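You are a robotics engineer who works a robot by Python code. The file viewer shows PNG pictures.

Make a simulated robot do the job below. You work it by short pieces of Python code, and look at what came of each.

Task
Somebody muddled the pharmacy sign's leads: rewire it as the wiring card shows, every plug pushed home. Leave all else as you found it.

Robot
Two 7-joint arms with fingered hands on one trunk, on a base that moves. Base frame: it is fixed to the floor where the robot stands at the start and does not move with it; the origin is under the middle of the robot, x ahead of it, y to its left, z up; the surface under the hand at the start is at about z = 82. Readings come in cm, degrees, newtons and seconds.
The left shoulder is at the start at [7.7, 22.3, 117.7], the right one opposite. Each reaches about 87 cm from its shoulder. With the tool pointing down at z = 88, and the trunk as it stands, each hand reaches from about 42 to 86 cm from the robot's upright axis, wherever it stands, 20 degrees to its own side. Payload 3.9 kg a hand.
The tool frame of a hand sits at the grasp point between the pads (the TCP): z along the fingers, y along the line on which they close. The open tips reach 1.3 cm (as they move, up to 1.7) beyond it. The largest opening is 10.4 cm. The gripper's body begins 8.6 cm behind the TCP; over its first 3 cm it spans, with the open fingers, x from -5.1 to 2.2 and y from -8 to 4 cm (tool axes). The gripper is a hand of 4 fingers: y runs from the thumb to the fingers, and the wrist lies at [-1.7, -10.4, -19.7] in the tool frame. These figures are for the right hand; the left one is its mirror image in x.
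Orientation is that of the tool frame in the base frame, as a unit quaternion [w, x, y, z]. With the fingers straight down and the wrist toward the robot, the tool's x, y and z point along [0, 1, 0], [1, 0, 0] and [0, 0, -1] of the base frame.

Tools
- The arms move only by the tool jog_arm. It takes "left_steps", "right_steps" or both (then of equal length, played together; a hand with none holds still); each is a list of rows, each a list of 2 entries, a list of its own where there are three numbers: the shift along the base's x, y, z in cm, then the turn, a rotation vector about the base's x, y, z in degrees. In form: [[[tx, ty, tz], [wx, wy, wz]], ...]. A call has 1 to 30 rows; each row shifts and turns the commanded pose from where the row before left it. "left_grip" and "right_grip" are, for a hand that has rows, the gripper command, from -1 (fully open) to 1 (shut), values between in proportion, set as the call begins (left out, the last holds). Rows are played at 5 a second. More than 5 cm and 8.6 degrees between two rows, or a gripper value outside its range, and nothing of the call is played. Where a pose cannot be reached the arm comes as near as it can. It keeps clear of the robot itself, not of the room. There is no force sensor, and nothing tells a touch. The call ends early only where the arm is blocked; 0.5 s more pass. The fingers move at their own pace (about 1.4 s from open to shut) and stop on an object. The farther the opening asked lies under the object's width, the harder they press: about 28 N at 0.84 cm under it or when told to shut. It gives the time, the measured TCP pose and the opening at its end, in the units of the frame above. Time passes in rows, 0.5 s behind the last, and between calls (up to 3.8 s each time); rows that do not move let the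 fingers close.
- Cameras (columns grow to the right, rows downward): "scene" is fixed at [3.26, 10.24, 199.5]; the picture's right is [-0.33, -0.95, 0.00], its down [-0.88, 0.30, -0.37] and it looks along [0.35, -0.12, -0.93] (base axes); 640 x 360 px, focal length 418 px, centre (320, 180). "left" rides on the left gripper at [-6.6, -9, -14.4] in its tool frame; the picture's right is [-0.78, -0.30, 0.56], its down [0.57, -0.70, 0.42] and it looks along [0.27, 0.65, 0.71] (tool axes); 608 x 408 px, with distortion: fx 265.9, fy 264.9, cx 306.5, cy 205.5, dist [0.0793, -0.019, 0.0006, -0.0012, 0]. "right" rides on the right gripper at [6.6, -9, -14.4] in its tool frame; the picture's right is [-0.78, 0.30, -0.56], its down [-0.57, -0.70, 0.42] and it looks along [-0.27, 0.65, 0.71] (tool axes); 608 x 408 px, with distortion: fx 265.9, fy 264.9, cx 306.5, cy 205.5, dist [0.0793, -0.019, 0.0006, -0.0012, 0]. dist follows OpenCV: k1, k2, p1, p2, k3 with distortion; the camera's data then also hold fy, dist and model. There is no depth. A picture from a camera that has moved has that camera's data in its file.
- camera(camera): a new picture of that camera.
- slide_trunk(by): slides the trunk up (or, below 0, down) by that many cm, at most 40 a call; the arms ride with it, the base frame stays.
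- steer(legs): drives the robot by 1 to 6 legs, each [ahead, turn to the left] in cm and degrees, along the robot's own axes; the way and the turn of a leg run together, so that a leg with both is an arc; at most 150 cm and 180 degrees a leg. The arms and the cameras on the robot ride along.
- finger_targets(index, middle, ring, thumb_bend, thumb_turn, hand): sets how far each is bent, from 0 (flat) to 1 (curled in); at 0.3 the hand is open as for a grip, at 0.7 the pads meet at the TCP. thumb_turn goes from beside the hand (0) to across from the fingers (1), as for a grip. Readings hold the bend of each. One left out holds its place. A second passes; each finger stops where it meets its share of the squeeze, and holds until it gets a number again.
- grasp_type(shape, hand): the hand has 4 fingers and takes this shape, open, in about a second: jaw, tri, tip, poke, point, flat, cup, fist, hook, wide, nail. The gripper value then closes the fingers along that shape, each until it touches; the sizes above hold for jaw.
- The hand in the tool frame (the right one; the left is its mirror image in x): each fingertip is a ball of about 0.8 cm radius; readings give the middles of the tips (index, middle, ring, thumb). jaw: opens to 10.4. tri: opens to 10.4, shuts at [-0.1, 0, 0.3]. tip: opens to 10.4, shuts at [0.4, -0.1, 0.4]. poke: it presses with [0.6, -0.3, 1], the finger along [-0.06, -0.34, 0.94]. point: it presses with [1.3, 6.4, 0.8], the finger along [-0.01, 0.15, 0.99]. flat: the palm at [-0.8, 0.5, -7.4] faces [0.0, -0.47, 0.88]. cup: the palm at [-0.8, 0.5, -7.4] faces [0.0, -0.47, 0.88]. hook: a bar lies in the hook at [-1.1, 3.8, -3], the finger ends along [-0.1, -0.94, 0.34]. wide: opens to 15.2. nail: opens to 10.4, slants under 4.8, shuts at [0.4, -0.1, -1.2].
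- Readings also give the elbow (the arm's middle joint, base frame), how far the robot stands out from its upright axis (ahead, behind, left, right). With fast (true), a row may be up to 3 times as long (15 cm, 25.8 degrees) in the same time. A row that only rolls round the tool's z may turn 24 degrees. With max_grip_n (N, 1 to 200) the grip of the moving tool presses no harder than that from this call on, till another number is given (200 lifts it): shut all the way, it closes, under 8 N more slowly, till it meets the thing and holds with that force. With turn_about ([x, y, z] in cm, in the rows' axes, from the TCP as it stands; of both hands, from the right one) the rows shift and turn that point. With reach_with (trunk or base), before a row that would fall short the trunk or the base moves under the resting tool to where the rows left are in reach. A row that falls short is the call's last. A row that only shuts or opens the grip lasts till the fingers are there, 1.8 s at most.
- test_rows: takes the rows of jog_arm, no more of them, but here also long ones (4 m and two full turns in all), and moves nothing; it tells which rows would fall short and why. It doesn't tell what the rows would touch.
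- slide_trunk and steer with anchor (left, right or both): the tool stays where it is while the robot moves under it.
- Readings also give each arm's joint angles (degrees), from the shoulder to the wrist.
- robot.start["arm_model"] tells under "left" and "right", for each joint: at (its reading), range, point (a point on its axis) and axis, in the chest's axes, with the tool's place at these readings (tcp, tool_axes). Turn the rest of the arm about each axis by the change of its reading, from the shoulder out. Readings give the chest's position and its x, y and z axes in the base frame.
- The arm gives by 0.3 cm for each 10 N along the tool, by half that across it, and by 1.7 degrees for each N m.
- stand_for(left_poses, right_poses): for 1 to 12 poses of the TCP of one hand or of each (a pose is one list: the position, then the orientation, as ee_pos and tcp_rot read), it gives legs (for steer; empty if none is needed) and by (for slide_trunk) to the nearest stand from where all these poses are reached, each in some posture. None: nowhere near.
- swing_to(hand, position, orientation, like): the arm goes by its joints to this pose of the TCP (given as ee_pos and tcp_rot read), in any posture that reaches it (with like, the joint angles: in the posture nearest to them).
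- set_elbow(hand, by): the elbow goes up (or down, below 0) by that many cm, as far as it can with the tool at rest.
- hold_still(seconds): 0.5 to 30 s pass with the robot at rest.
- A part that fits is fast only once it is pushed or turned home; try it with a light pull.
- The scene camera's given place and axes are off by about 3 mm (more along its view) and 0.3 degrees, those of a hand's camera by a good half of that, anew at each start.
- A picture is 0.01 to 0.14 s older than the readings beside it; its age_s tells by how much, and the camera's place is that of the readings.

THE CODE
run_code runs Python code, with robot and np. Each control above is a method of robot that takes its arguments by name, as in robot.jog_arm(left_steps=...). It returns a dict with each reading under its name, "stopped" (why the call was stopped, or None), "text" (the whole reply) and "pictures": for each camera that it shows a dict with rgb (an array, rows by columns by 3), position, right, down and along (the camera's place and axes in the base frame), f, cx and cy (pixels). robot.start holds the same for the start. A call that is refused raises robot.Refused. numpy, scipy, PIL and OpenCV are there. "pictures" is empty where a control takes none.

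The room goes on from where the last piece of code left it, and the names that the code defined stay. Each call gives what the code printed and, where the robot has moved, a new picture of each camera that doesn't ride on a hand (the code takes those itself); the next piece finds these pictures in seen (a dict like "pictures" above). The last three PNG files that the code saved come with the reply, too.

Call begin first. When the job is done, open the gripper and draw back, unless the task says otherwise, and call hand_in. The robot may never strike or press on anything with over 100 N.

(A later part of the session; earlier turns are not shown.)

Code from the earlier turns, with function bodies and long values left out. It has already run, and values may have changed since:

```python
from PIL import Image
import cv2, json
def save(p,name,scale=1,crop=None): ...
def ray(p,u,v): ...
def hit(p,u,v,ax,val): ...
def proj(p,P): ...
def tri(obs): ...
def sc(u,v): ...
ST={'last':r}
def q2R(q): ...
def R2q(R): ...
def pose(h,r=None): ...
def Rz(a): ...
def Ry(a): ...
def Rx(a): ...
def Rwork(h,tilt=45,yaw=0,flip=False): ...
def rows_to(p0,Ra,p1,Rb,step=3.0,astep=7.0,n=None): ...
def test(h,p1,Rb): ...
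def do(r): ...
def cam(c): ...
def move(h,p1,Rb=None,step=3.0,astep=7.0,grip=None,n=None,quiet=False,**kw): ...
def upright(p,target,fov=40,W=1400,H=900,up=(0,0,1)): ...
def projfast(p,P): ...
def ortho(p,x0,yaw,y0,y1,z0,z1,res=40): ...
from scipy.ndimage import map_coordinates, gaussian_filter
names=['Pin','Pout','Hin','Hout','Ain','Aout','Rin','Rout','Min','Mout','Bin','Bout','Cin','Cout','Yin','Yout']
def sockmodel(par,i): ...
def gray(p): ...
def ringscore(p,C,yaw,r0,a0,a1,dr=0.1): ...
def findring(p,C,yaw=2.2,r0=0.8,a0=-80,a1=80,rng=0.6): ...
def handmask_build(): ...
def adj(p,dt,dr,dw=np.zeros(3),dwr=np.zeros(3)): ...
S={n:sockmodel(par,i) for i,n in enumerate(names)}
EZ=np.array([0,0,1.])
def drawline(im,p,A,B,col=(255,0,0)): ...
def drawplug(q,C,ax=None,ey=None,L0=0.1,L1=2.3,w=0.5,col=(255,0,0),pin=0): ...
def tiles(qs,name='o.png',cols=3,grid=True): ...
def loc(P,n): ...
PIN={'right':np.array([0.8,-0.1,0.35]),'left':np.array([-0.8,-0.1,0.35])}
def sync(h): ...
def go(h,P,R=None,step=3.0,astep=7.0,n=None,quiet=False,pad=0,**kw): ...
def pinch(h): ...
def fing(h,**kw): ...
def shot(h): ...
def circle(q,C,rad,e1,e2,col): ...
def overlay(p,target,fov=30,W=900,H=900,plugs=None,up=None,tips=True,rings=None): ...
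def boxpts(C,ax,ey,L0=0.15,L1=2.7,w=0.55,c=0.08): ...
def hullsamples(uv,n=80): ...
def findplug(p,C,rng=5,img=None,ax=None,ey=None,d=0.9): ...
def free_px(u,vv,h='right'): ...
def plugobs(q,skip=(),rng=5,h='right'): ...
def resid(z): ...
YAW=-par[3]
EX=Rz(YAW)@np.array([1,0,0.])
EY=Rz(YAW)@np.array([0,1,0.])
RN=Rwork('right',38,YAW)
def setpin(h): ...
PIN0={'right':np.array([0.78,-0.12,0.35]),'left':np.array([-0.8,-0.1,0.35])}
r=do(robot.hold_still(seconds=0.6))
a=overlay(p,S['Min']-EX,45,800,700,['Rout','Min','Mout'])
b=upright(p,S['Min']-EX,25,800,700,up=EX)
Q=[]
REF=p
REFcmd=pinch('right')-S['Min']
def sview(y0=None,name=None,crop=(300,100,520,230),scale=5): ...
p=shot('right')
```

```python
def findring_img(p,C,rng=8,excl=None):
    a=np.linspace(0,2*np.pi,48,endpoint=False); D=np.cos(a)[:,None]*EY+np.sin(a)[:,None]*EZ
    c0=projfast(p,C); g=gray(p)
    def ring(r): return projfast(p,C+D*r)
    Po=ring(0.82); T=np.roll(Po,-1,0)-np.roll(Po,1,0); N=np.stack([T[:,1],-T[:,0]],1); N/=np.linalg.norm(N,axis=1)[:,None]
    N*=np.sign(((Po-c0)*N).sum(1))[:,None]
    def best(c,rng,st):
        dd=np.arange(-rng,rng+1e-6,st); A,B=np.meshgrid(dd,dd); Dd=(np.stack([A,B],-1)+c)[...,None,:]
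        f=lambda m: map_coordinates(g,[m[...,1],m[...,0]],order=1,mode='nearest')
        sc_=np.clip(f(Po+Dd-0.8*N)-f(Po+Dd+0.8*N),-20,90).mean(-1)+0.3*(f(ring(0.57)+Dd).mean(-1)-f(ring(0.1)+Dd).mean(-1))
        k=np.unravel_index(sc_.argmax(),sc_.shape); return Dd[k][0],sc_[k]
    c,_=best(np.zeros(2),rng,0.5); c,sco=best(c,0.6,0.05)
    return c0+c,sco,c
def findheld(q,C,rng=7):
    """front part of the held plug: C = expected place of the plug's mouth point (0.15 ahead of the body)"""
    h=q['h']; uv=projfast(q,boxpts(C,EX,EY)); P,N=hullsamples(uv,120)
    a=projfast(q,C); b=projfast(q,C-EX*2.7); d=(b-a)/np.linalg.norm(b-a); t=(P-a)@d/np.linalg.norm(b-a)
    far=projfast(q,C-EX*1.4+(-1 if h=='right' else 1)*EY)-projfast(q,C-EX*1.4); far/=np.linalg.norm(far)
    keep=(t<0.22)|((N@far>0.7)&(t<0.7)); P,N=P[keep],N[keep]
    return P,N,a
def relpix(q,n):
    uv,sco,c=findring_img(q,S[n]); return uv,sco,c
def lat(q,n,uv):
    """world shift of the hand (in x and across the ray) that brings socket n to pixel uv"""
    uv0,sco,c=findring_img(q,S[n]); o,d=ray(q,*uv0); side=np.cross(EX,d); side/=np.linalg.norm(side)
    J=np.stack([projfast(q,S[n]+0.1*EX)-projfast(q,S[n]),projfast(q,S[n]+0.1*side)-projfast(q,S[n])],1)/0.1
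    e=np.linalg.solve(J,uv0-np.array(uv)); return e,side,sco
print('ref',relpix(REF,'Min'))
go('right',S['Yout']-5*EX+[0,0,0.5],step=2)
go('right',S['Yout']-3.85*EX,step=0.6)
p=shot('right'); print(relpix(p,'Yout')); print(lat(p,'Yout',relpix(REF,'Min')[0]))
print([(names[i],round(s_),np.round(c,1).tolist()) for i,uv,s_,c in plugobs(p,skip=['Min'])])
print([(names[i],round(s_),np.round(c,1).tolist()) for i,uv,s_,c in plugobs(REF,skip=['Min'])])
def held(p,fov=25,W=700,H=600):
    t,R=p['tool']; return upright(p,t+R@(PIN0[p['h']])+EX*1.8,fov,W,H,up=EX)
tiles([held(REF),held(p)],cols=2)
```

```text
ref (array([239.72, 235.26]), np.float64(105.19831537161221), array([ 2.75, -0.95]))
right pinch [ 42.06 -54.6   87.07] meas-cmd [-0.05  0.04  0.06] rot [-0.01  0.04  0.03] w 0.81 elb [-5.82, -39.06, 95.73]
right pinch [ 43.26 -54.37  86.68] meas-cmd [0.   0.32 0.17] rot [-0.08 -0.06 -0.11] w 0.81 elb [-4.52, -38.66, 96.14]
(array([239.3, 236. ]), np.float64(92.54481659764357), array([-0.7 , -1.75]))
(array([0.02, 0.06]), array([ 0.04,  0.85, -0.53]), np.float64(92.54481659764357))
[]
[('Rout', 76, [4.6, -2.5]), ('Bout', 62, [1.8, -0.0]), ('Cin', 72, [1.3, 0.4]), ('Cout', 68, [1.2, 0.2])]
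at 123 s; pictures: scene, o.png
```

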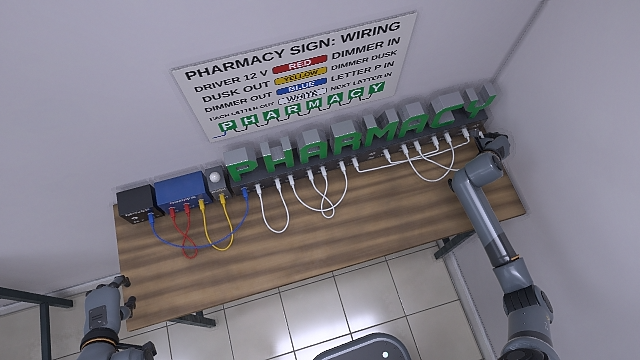

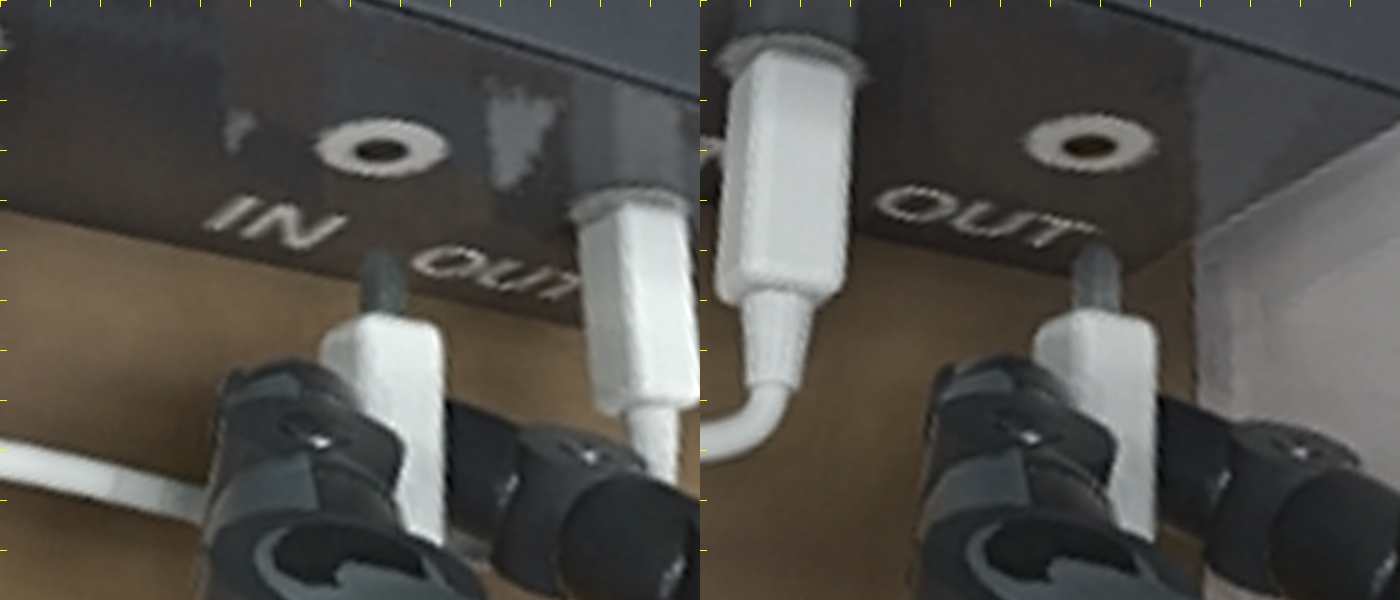

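```python
e,side,_=lat(p,'Yout',relpix(REF,'Min')[0])
OFF=e[1]*side
Q=[]
for d in [2.8,2.2,1.7]:
    go('right',S['Yout']-d*EX+OFF,step=0.2); print(ST['last']['right_fingertips'][0],ST['last']['right_fingertips'][3])
    p=shot('right'); Q.append(held(p,22,520,520))
tiles(Q,cols=3)
```

```text
right pinch [ 44.28 -54.65  86.34] meas-cmd [-0.03  0.04 -0.14] rot [-0.08 -0.06 -0.11] w 0.79 elb [-3.81, -38.2, 96.49]
[0.83, 1.45, 0.52] [0.87, -0.92, 0.43]
right pinch [ 44.82 -54.63  86.45] meas-cmd [-0.09  0.09 -0.03] rot [ 0.14  0.04 -0.04] w 0.78 elb [-3.16, -38.45, 96.11]
[0.83, 1.45, 0.52] [0.87, -0.92, 0.43]
right pinch [ 45.18 -54.72  86.37] meas-cmd [-0.23  0.03 -0.11] rot [ 0.07  0.04 -0.19] w 0.79 elb [-2.7, -38.1, 96.49]
[0.83, 1.45, 0.52] [0.83, -0.9, 0.41]
at 130 s; pictures: scene, o.png
```

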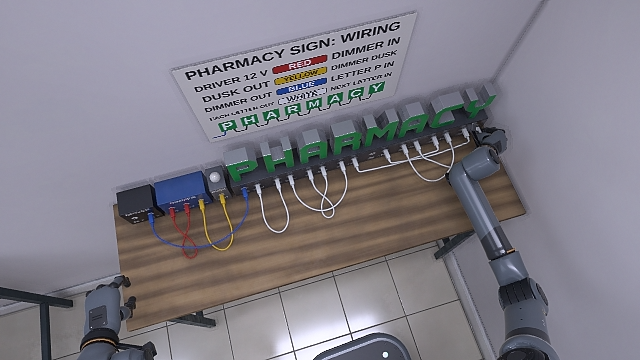

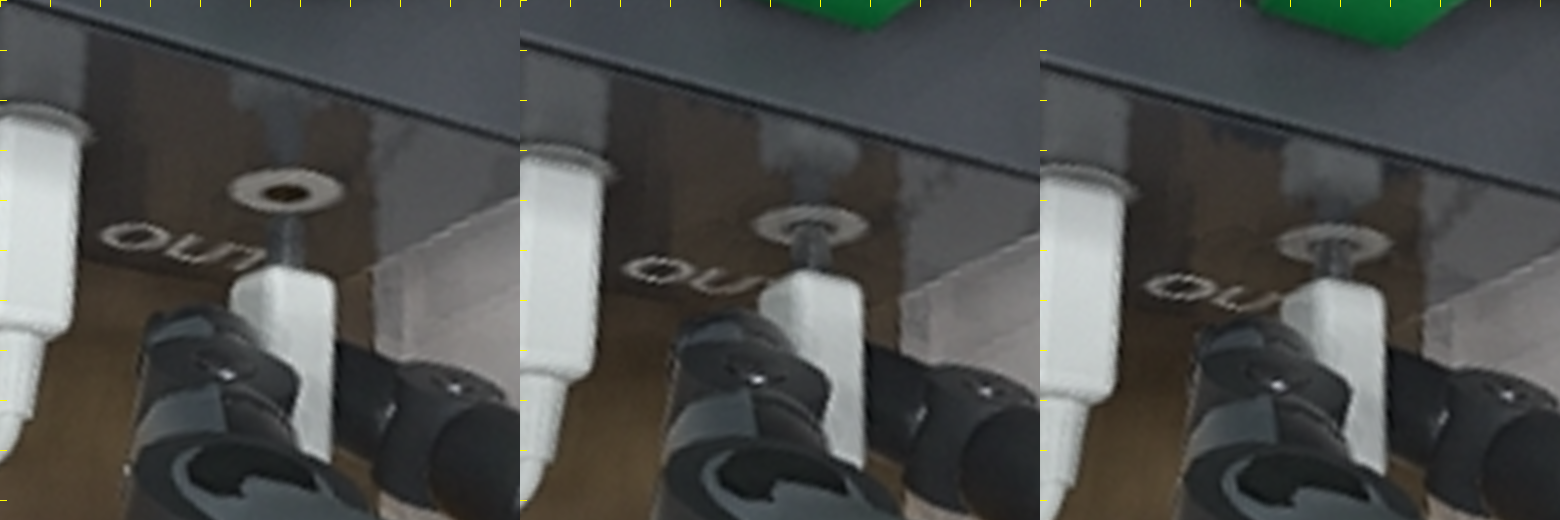

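```python
Q=[]
for d in [1.4,1.15,0.9]:
    go('right',S['Yout']-d*EX+OFF,step=0.15); print(ST['last']['right_fingertips'][0],ST['last']['right_fingertips'][3])
    p=shot('right'); Q.append(held(p,22,520,520))
tiles(Q,cols=3)
```

```text
right pinch [ 45.21 -54.82  86.54] meas-cmd [-0.5  -0.05  0.07] rot [ 0.11  0.19 -0.29] w 0.79 elb [-2.38, -38.27, 96.6]
[0.83, 1.45, 0.52] [0.73, -0.84, 0.4]
right pinch [ 45.39 -54.82  86.6 ] meas-cmd [-0.57 -0.04  0.13] rot [-0.    0.19 -0.33] w 0.79 elb [-2.19, -38.27, 96.81]
[0.83, 1.45, 0.52] [0.67, -0.9, 0.28]
right pinch [ 45.73 -54.78  86.41] meas-cmd [-0.48  0.01 -0.06] rot [ 0.11  0.19 -0.29] w 0.79 elb [-1.97, -38.05, 97.03]
[0.83, 1.45, 0.52] [0.67, -0.9, 0.28]
at 132 s; pictures: scene, o.png
```

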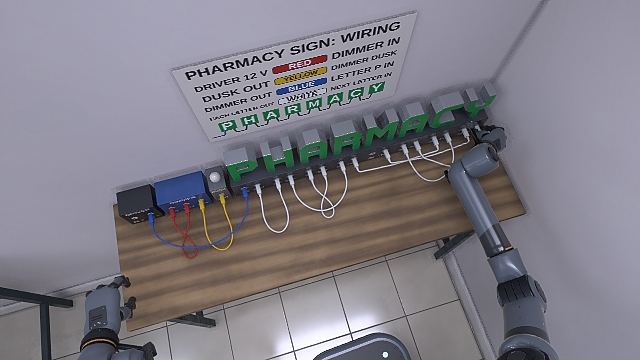

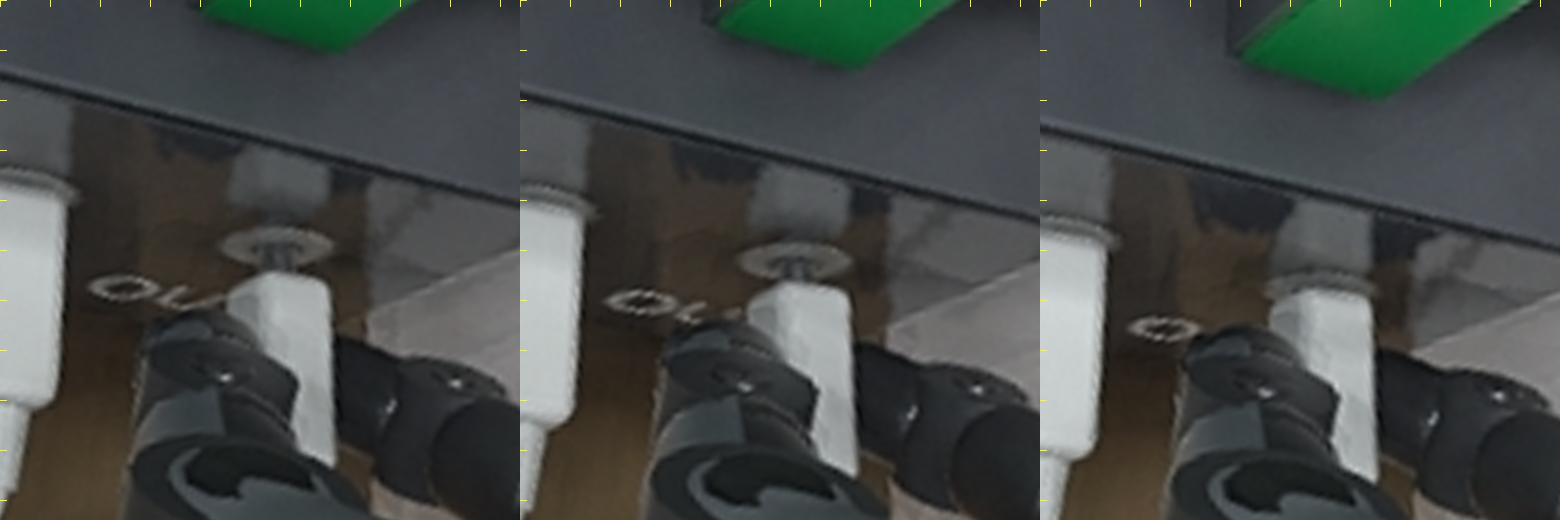

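```python
def release(h,n,off=0,up=5):
    go(h,S[n]-1.35*EX+off,step=0.2,quiet=True)
    fing(h,index=0.665,thumb_bend=0.675); fing(h,index=0.61,thumb_bend=0.62)
    P=pinch(h); go(h,P+[0,0,2.5],step=0.6,quiet=True); go(h,P+[0,0,up]-5.5*EX,step=2,quiet=True)
    PIN[h]=PIN0[h].copy()
release('right','Yout',OFF)
p=shot('right'); a=overlay(p,S['Yin']-EX,45,900,700,['Yin','Yout','Cout'],tips=False)
b=upright(p,S['Yin']-EX,45,900,700,up=EX); tiles([a,b],cols=2)
go('right',S['Yin']-12*EX+[0,0,10],step=3)
sview(name='s.png');
```

```text
right idx [0.81 1.34 0.47] thb [ 0.79 -1.22  0.44] gap 0.96 bend [0.65, 1.0, 1.0, 0.71, 0.96] w 1.0
right idx [0.79 1.8  0.3 ] thb [ 0.63 -2.19  0.49] gap 2.40 bend [0.61, 1.0, 1.0, 0.65, 0.97] w 2.58
right pinch [ 35.24 -50.2   96.56] meas-cmd [-0.07  0.1   0.05] rot [ 0.03 -0.07 -0.08] w 2.45 elb [-9.72, -39.88, 95.16]
at 140 s; pictures: scene, o.png, s.png
```

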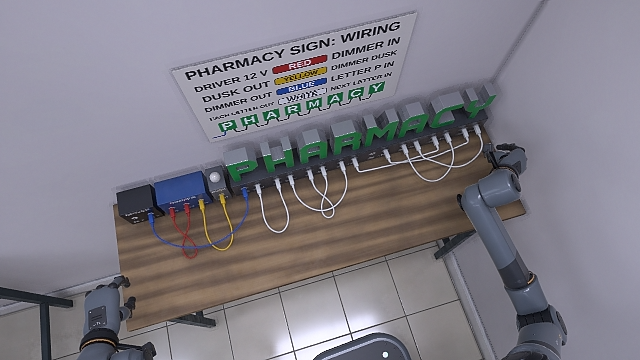

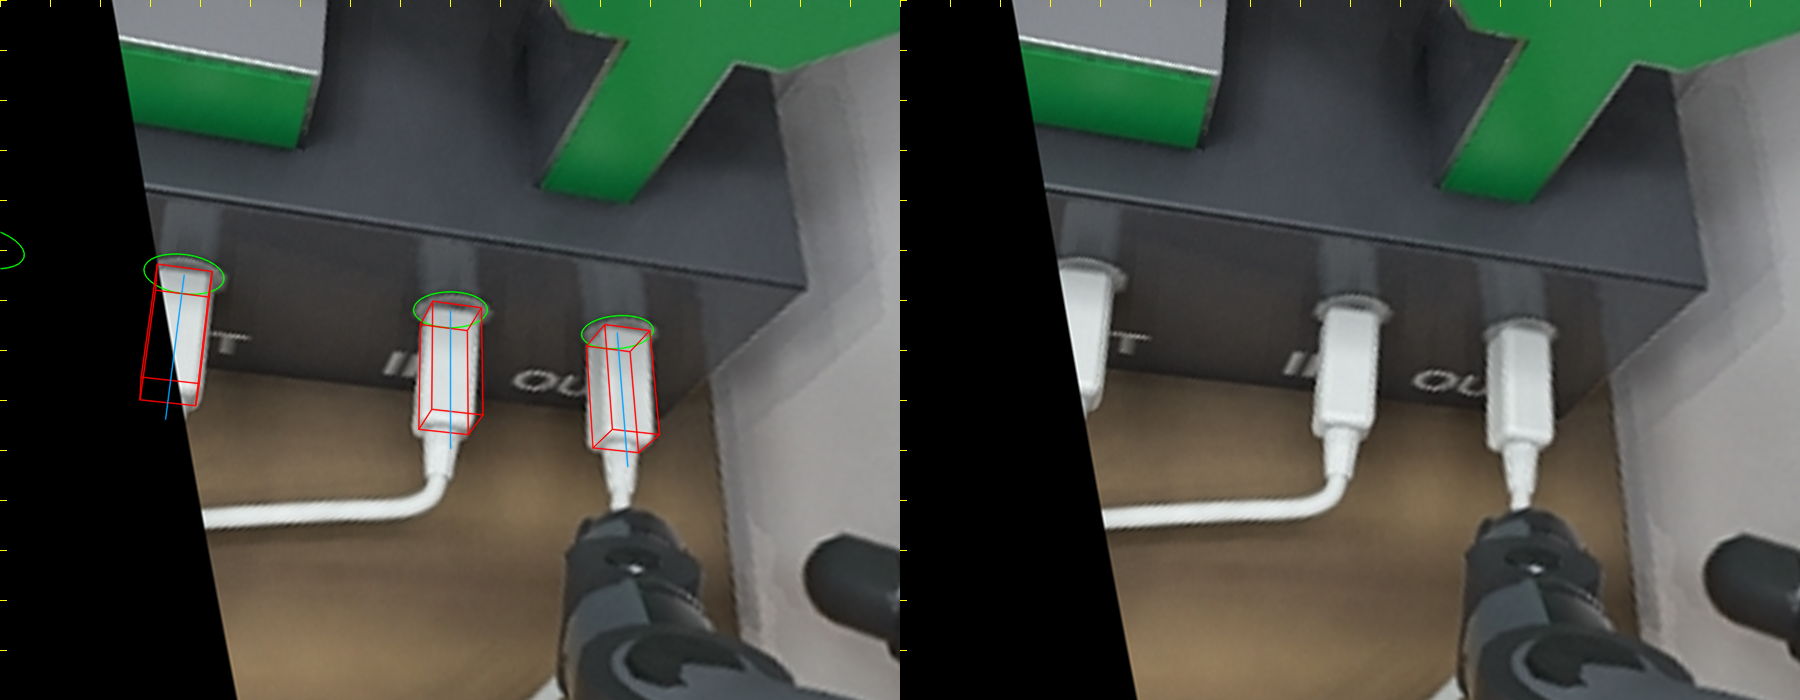

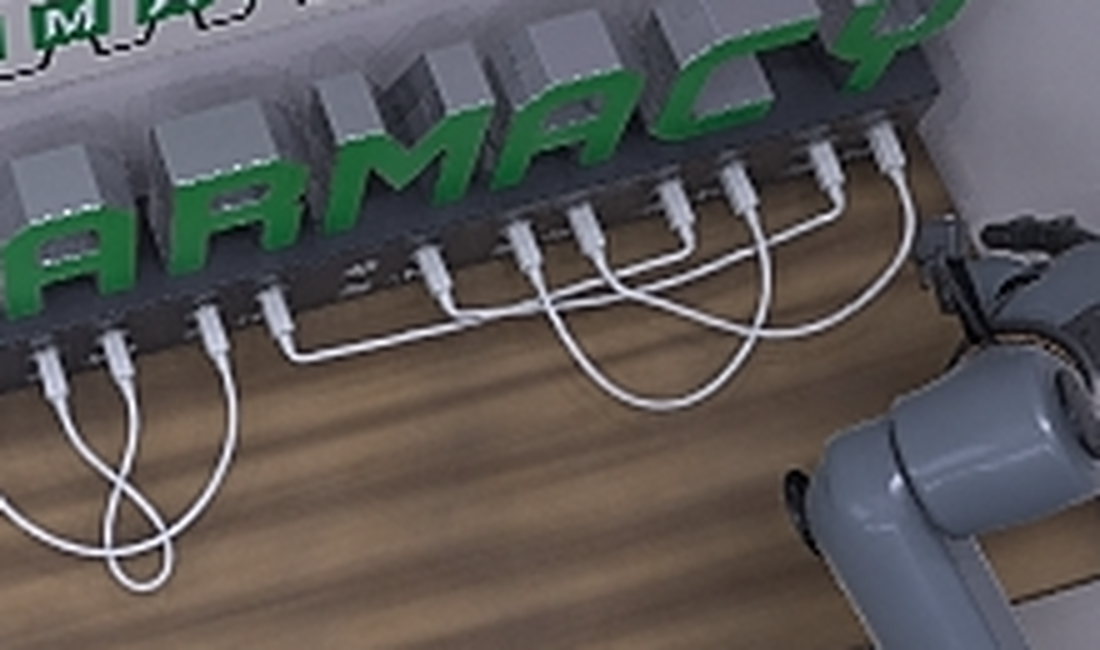

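```python
RW={'right':RN,'left':Rwork('left',38,YAW)}
def tips(h):
    t=np.array(ST['last'][h+'_fingertips']); return t[0],t[3]
def near(n,k=2):
    return sorted(S,key=lambda m:np.linalg.norm(S[m]-S[n]))[:k+1]
def approach(h,n,off=0):
    PIN[h]=PIN0[h].copy()
    if not go(h,S[n]-7*EX+[0,0,6],RW[h],step=3): return False
    fing(h,index=0.62,thumb_bend=0.63,thumb_turn=0.935,middle=1,ring=1)
    if not go(h,S[n]-1.5*EX+[0,0,3]+off,step=1.5): return False
    p=shot(h); a=overlay(p,S[n]-EX,45,800,700,near(n))
    if not go(h,S[n]-1.5*EX+off,step=0.6): return False
    p=shot(h); b=overlay(p,S[n]-EX,45,800,700,near(n))
    print(tips(h),ST['last'][h+'_joint angles']); tiles([a,b],cols=2); return True
print(test('right',S['Ain']-1.5*EX-RN@PIN0['right']+[-3,0,4],RN)['text'])
go('right',S['Min']-12*EX+[0,0,9])
approach('right','Ain')
```

```text
every row is in reach
right fingertips at the last pose, as now bent (base frame): [[45.3, -4.0, 90.4], [40.2, -1.2, 94.0], [38.3, -0.9, 93.3], [45.4, -0.1, 90.5]]
right pinch [ 36.66 -20.94  95.63] meas-cmd [-0.1   0.05  0.12] rot [ 0.03 -0.07 -0.08] w 2.45 elb [-1.7, -25.72, 92.14]
right pinch [42.52 -1.59 92.61] meas-cmd [-0.19  0.11  0.1 ] rot [-0.08 -0.06 -0.11] w 2.45 elb [7.25, -16.12, 98.67]
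right idx [0.83 1.76 0.42] thb [ 0.91 -2.02  0.36] gap 2.18 bend [0.61, 1.0, 1.0, 0.63, 0.95] w 2.28
right pinch [48.04 -1.73 89.49] meas-cmd [-0.17  0.24 -0.02] rot [-0.12 -0.06 -0.01] w 2.28 elb [9.79, -14.9, 101.93]
right pinch [48.13 -1.74 86.42] meas-cmd [-0.08  0.23 -0.09] rot [-0.12 -0.06 -0.01] w 2.28 elb [9.63, -14.92, 102.12]
(array([0.83, 1.76, 0.42]), array([ 0.91, -2.02,  0.36])) [55.5, -1.7, -55.2, 50.1, -3.4, -99.8, 158.8]
at 148 s; pictures: scene, o.png
```

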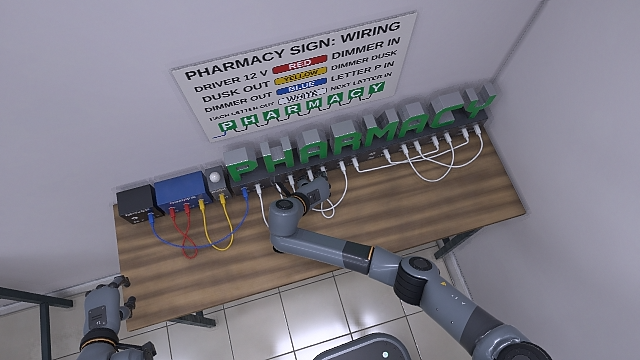

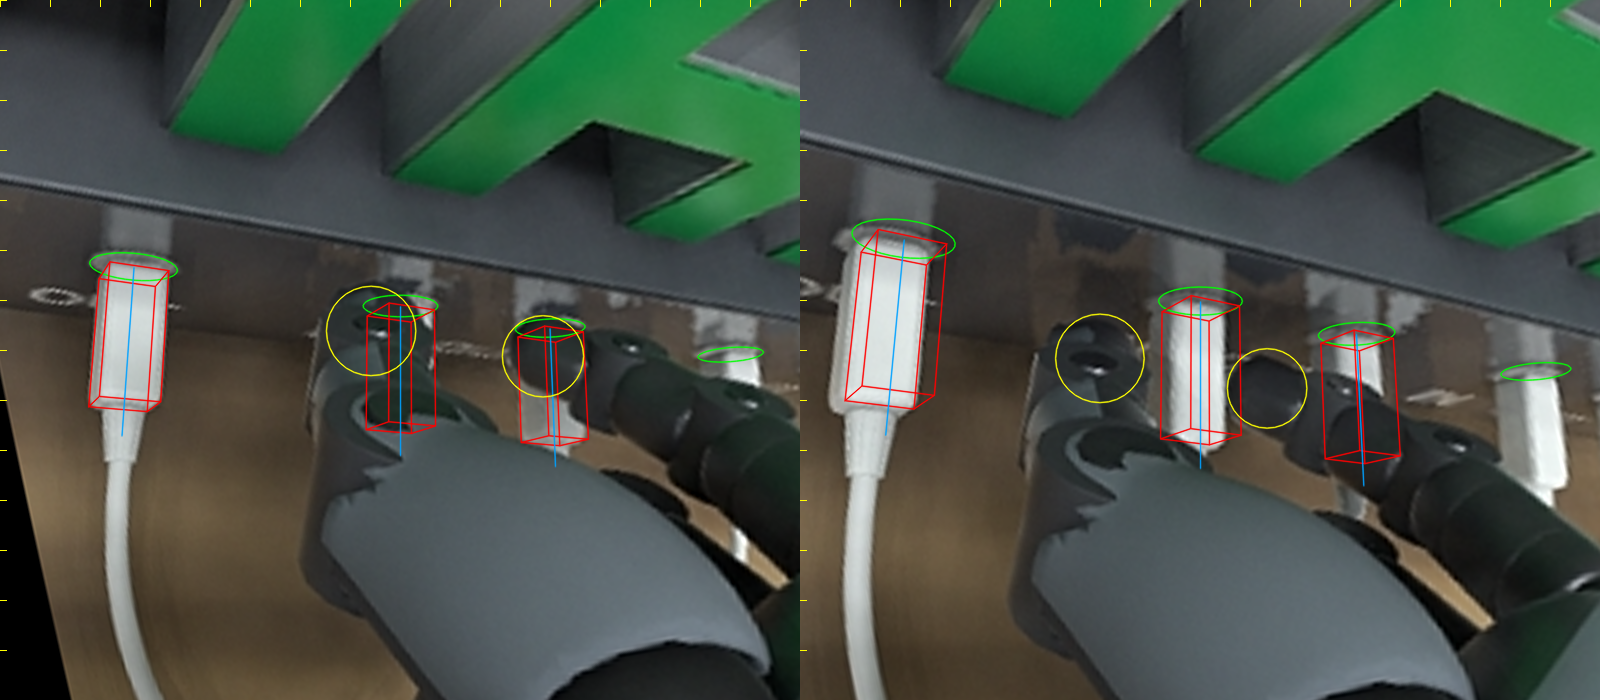

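```python
GR={'right':(0.74,0.718),'left':(0.74,0.718)}
def close(h,n,off=0):
    fing(h,index=0.665,thumb_bend=0.68)
    fing(h,index=GR[h][0],thumb_bend=GR[h][1])
    c0=PIN[h].copy(); c=setpin(h).copy()
    PIN[h]=np.array([c0[0],c[1],c0[2]])
    go(h,S[n]-1.5*EX+off,step=0.2)
    PIN[h]=c; HOME[h]=pinch(h)-S[n]; print('home',HOME[h]@EX,HOME[h]@EY,HOME[h][2],tips(h))
    return shot(h)
HOME={}; REFS={}
def pull(h,n,ds=(1.1,2.4)):
    Q=[]
    for d in ds:
        go(h,S[n]+HOME[h]-d*EX,step=0.2); print(tips(h))
        p=shot(h); Q.append(held(p,22,520,520))
    REFS[h]=(p,n,relpix(p,n)); print(REFS[h][2]); return Q
p=close('right','Ain'); Q=[held(p,22,520,520)]+pull('right','Ain'); tiles(Q)
```

```text
right idx [0.84 1.27 0.36] thb [ 0.77 -1.15  0.33] gap 0.82 bend [0.66, 1.0, 1.0, 0.67, 0.97] w 1.06
right idx [0.75 1.11 0.27] thb [ 0.64 -1.18  0.39] gap 0.70 bend [0.68, 1.0, 1.0, 0.7, 0.97] w 0.84
right pinch [48.05 -1.94 86.37] meas-cmd [-0.16  0.04 -0.14] rot [ 0.03 -0.07 -0.08] w 0.84 elb [9.37, -14.77, 102.14]
home -1.579294143563089 -3.192879955290657e-16 -0.03657101033054744 (array([0.74, 1.19, 0.38]), array([ 0.64, -1.18,  0.39]))
right pinch [47.05 -1.72 86.34] meas-cmd [ 0.02  0.19 -0.13] rot [ 0.03 -0.07 -0.08] w 0.24 elb [9.01, -15.54, 101.1]
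(array([0.64, 0.78, 0.27]), array([ 0.72, -0.89,  0.43]))
right pinch [45.89 -1.7  86.28] meas-cmd [ 0.15  0.15 -0.19] rot [ 0.03 -0.07 -0.08] w 0.0 elb [8.5, -16.33, 100.51]
(array([0.71, 0.69, 0.2 ]), array([ 0.96, -0.67,  0.23]))
(array([240.74, 236.91]), np.float64(52.97418553865114), array([-0.8, -0.1]))
at 154 s; pictures: scene, o.png
```

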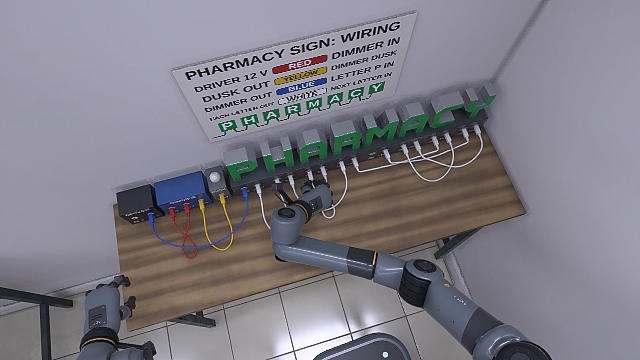

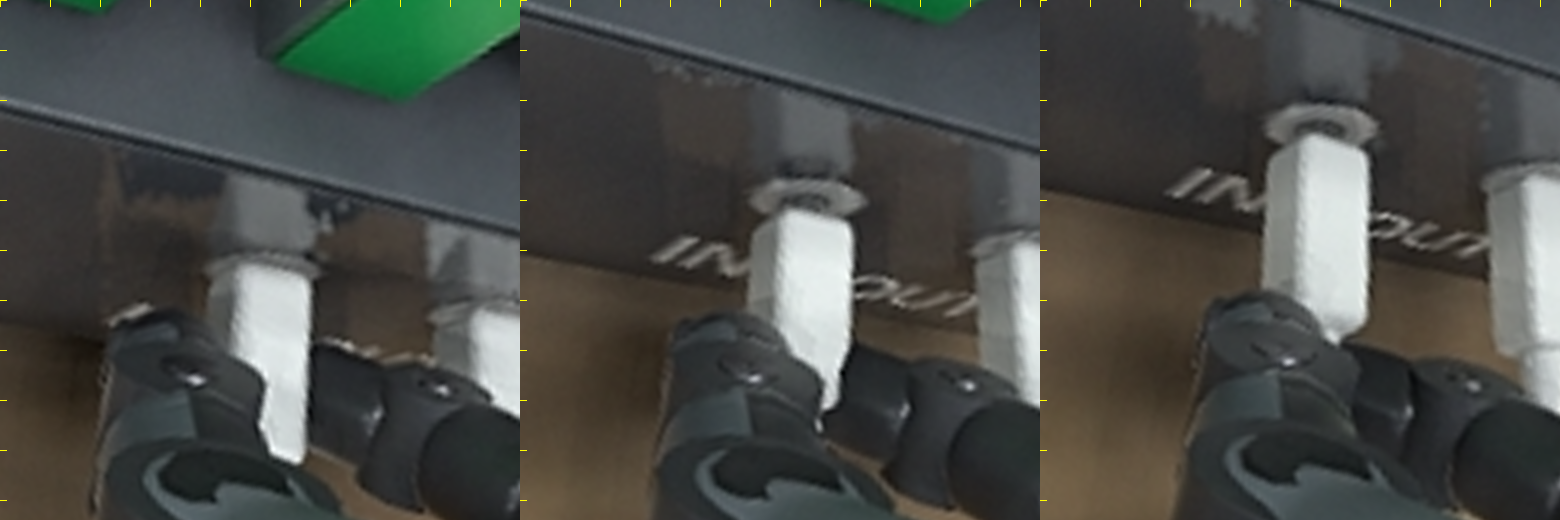

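```python
fing('right',index=0.62,thumb_bend=0.63)
PIN['right']=PIN0['right'].copy()
go('right',S['Ain']-4*EX+[0,0,2.5],step=0.8)
go('right',S['Ain']-6*EX+[0,0,3],step=1)
p=shot('right'); a=overlay(p,S['Ain']-EX,35,800,700,['Hout','Ain','Aout'],tips=False)
go('right',S['Ain']-1.5*EX+[0,0,2.5],step=1)
go('right',S['Ain']-1.5*EX+[0,0,0.1],step=0.6)
fing('right',index=0.665,thumb_bend=0.68)
r=do(robot.jog_arm(right_steps=[[[0,0,0],[0,0,0]]],max_grip_n=200))
fing('right',index=0.80,thumb_bend=0.76)
r=do(robot.hold_still(seconds=1)); print(tips('right'),r['right_width'],r['right_bend'])
p=shot('right'); tiles([a,held(p,25,800,700)],cols=2)
```

```text
right idx [0.83 1.87 0.42] thb [ 0.83 -1.93  0.22] gap 2.21 bend [0.61, 1.0, 1.0, 0.63, 0.95] w 2.31
right pinch [45.56 -1.74 88.87] meas-cmd [-0.16  0.11 -0.13] rot [ 0.03  0.04 -0.08] w 2.21 elb [9.09, -16.68, 100.76]
right pinch [43.63 -1.51 89.43] meas-cmd [-0.09  0.24 -0.07] rot [ 0.03  0.04 -0.08] w 2.21 elb [8.46, -17.35, 99.64]
right pinch [48.08 -1.83 88.96] meas-cmd [-0.14  0.14 -0.04] rot [-0.08  0.04 -0.12] w 2.21 elb [9.93, -14.97, 102.36]
right pinch [48.12 -1.83 86.51] meas-cmd [-0.1   0.14 -0.09] rot [ 0.03  0.04 -0.08] w 2.21 elb [9.32, -14.74, 101.91]
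right idx [0.77 1.39 0.39] thb [ 0.75 -1.24  0.39] gap 1.03 bend [0.65, 1.0, 1.0, 0.69, 0.96] w 1.05
right idx [0.82 1.41 0.38] thb [ 0.86 -0.87  0.33] gap 0.68 bend [0.66, 1.0, 1.0, 0.71, 0.97] w 0.78
(array([0.77, 1.29, 0.34]), array([ 0.86, -0.87,  0.33])) 0.78 [0.66, 1.0, 1.0, 0.71, 0.97]
at 165 s; pictures: scene, o.png
```

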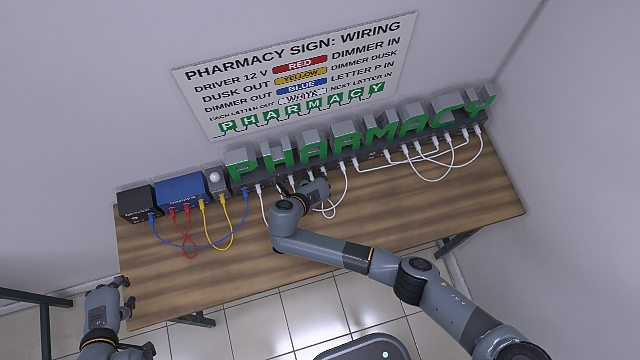

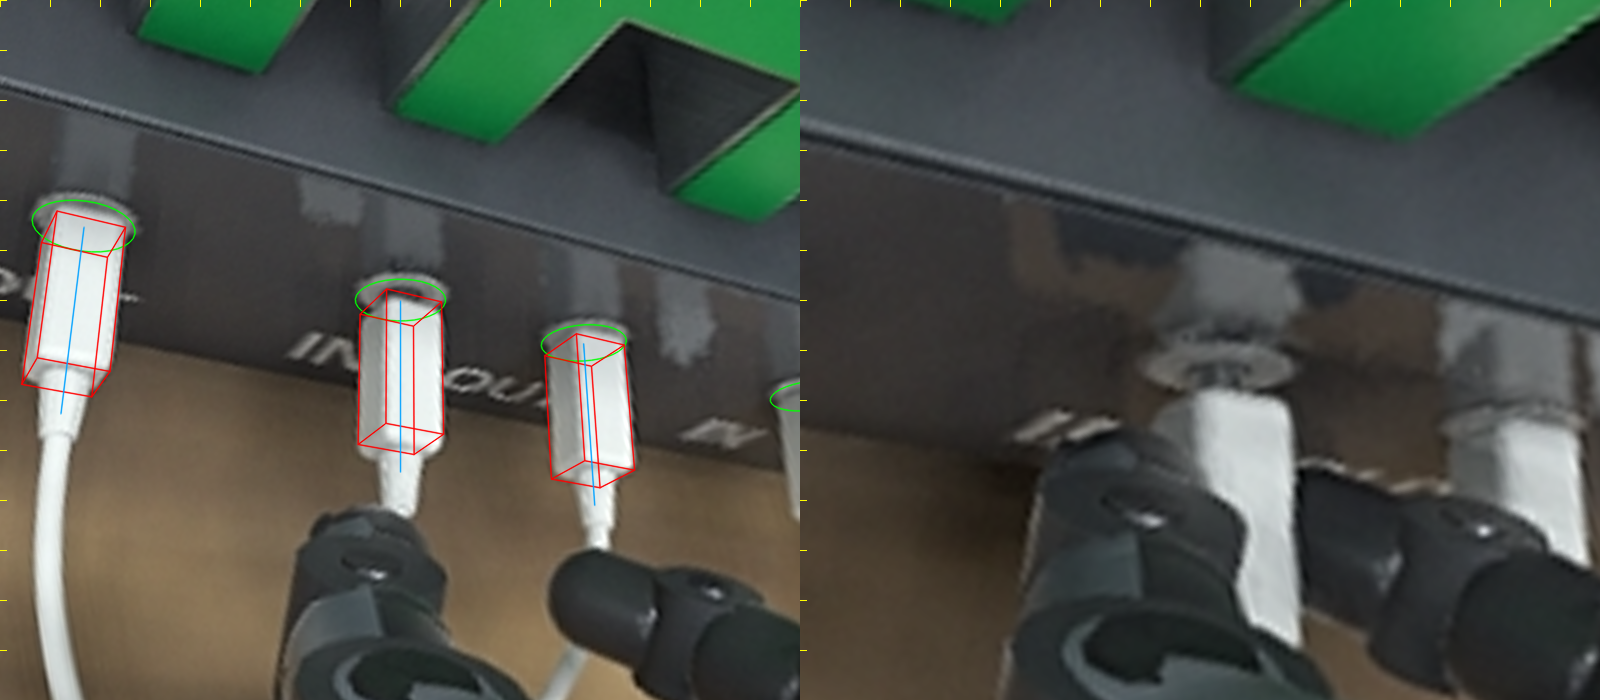

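```python
h='right';n='Ain'
c0=PIN[h].copy(); c=setpin(h).copy(); PIN[h]=np.array([c0[0],c[1],c0[2]])
go(h,S[n]-1.5*EX+[0,0,0.1],step=0.2); PIN[h]=c; HOME[h]=pinch(h)-S[n]+0.25*EX
Q=[]
for d in [0.6,0.9,1.2]:
    go(h,S[n]+HOME[h]-d*EX,step=0.2); print(tips(h))
    p=shot(h); Q.append(held(p,22,520,520))
    if ST['last'][h+'_width']<0.65: break
tiles(Q)
```

```text
right pinch [48.06 -1.89 86.5 ] meas-cmd [-0.15  0.08 -0.1 ] rot [-0.19  0.05 -0.15] w 0.78 elb [9.42, -14.85, 102.37]
right pinch [48.07 -1.82 86.65] meas-cmd [0.19 0.14 0.01] rot [-0.01  0.04  0.03] w 0.79 elb [9.69, -15.29, 102.26]
(array([0.88, 1.35, 0.36]), array([ 0.86, -0.87,  0.33]))
right pinch [47.5  -1.56 86.63] meas-cmd [-0.08  0.38 -0.01] rot [-0.01  0.04  0.03] w 0.78 elb [9.48, -15.33, 102.04]
(array([0.88, 1.35, 0.36]), array([ 0.86, -0.87,  0.33]))
right pinch [47.02 -1.83 86.56] meas-cmd [-0.27  0.1  -0.08] rot [ 0.03 -0.07 -0.08] w 0.78 elb [9.37, -15.43, 101.26]
(array([0.88, 1.35, 0.36]), array([ 0.86, -0.87,  0.33]))
at 168 s; pictures: scene, o.png
```

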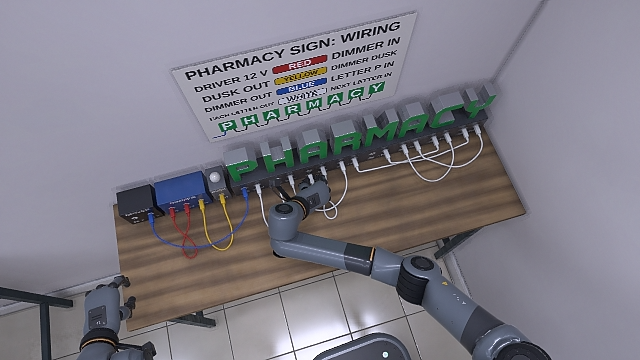

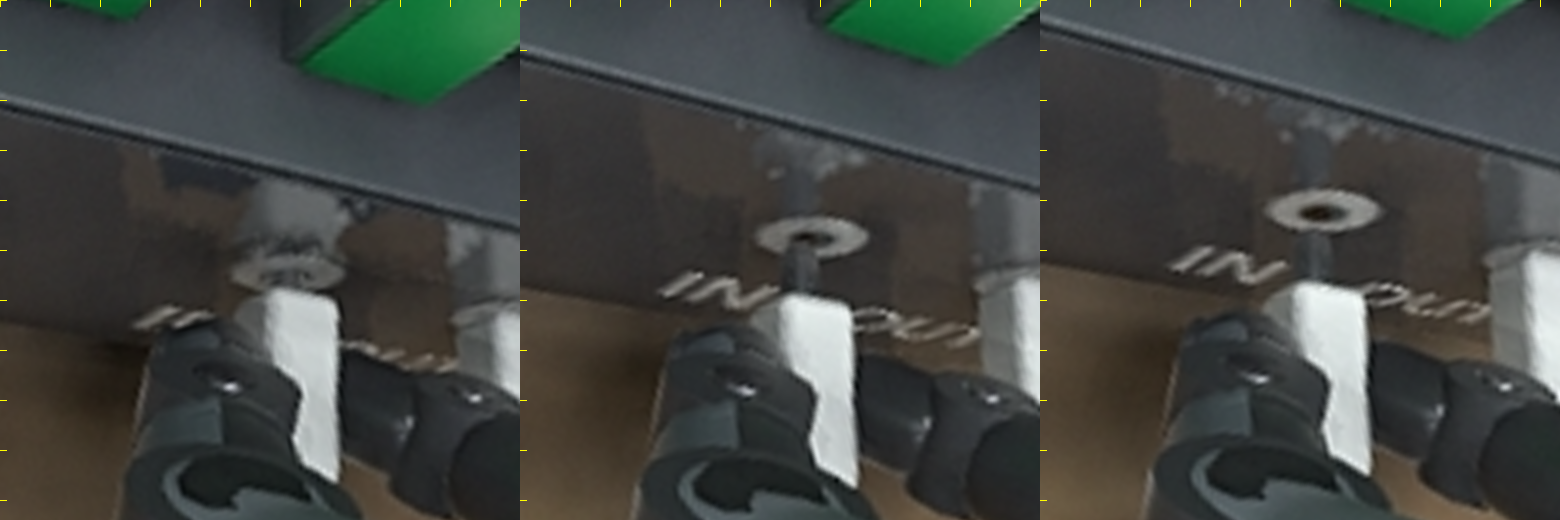

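```python
def axisview(p,n,W=520,H=620,fov=13):
    uv,sco,c=findring_img(p,S[n]); o,d=ray(p,*uv); D=np.linalg.norm(S[n]-o); C=o+d*D
    q=upright(p,C-0.9*EX,fov,W,H,up=EX); side=np.cross(EX,d); side/=np.linalg.norm(side)
    if side@EY<0: side=-side
    im=q['rgb']
    for k in (-0.55,0,0.55):
        for t in np.arange(-0.6,3.0,0.2):
            a=projfast(q,C-t*EX+k*side); cv2.circle(im,tuple(np.int32(a*16)),16,(255,0,0) if k==0 else (0,200,255),-1,cv2.LINE_AA,4)
    a=projfast(q,C-1.0*EX); b=projfast(q,C-1.0*EX+0.1*side)
    print('axisview',n,'score %.0f'%sco,'px per mm %.1f'%np.linalg.norm(a-b),'side',side,'ring shift',c)
    q['side']=side; return q
def carry(h,n0,n1,back=6.5,up=3.5):
    H=HOME[h]
    go(h,S[n0]+H-back*EX+[0,0,up],step=1.5,quiet=True)
    ok=go(h,S[n1]+H-back*EX+[0,0,up],step=2.5,quiet=True)
    go(h,S[n1]+H-3*EX+[0,0,0.3],step=1.5,quiet=True)
    return ok
go(h,S[n]+HOME[h]-1.5*EX,step=0.3); p=shot(h); a=axisview(p,n); r0=p
carry(h,'Ain','Min'); go(h,S['Min']+HOME[h]-1.5*EX,step=0.5); p=shot(h); b=axisview(p,'Min'); print(tips(h))
print(lat(p,'Min',relpix(r0,'Ain')[0]))
tiles([a,b],cols=2)
```

```text
right pinch [46.81 -1.84 86.64] meas-cmd [-0.18  0.07  0.  ] rot [ 0.03 -0.07 -0.08] w 0.78 elb [9.6, -15.45, 101.33]
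axisview Ain score 94 px per mm 11.9 side [ 0.04  0.85 -0.53] ring shift [-2.25  1.75]
right pinch [ 45.92 -21.32  86.59] meas-cmd [-0.1   0.13 -0.05] rot [ 0.03 -0.07 -0.08] w 0.78 elb [3.2, -27.79, 94.96]
axisview Min score 91 px per mm 11.9 side [ 0.04  0.85 -0.53] ring shift [-1.45 -0.7 ]
(array([0.88, 1.35, 0.36]), array([ 0.86, -0.87,  0.33]))
(array([-0.03, -0.  ]), array([ 0.04,  0.85, -0.53]), np.float64(91.18302769944965))
at 176 s; pictures: scene, o.png
```

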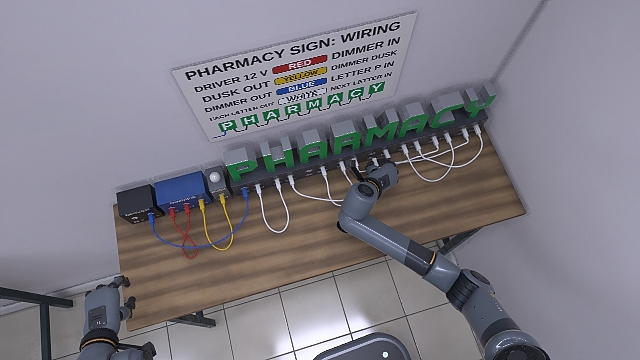

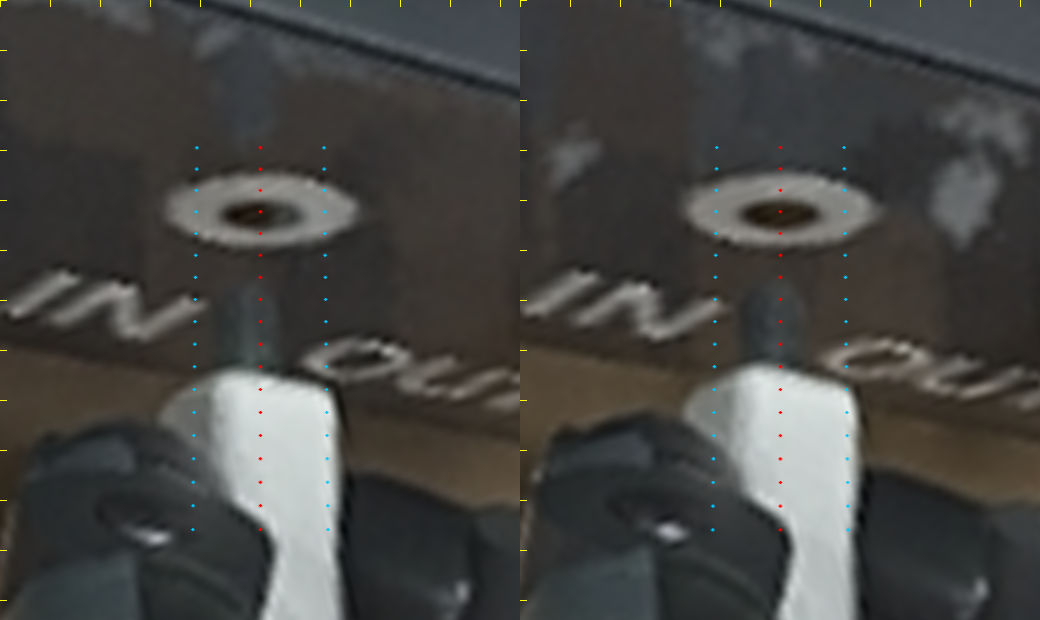

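```python
def insert(h,n,off,ds=(0.6,0.0,-0.4,-0.65)):
    Q=[]
    for d in ds:
        go(h,S[n]+HOME[h]-d*EX+off,step=0.15); print(d,tips(h))
        p=shot(h); Q.append(held(p,20,400,500))
        if ST['last'][h+'_width']<0.62: print('slip?'); break
    return Q
OFF=-0.06*b['side']
tiles(insert(h,'Min',OFF,(0.6,0.0,-0.3,-0.55)),cols=4)
```

```text
right pinch [ 46.7  -21.41  86.65] meas-cmd [-0.22  0.13 -0.02] rot [ 0.03 -0.07 -0.08] w 0.77 elb [3.8, -27.87, 95.64]
0.6 (array([0.83, 1.24, 0.27]), array([ 0.86, -0.87,  0.33]))
right pinch [ 47.08 -21.5   86.61] meas-cmd [-0.44  0.08 -0.06] rot [-0.    0.15 -0.33] w 0.77 elb [4.37, -27.67, 95.77]
0.0 (array([0.83, 1.24, 0.27]), array([ 0.72, -0.94,  0.28]))
right pinch [ 47.31 -21.48  86.57] meas-cmd [-0.51  0.11 -0.1 ] rot [-0.    0.15 -0.33] w 0.77 elb [3.98, -27.33, 96.02]
-0.3 (array([0.83, 1.24, 0.27]), array([ 0.58, -0.9 ,  0.29]))
right pinch [ 47.73 -21.67  86.68] meas-cmd [-0.34 -0.06  0.01] rot [-0.    0.15 -0.33] w 0.77 elb [4.11, -27.51, 95.75]
-0.55 (array([0.83, 1.24, 0.27]), array([ 0.58, -0.9 ,  0.29]))
at 180 s; pictures: scene, o.png
```

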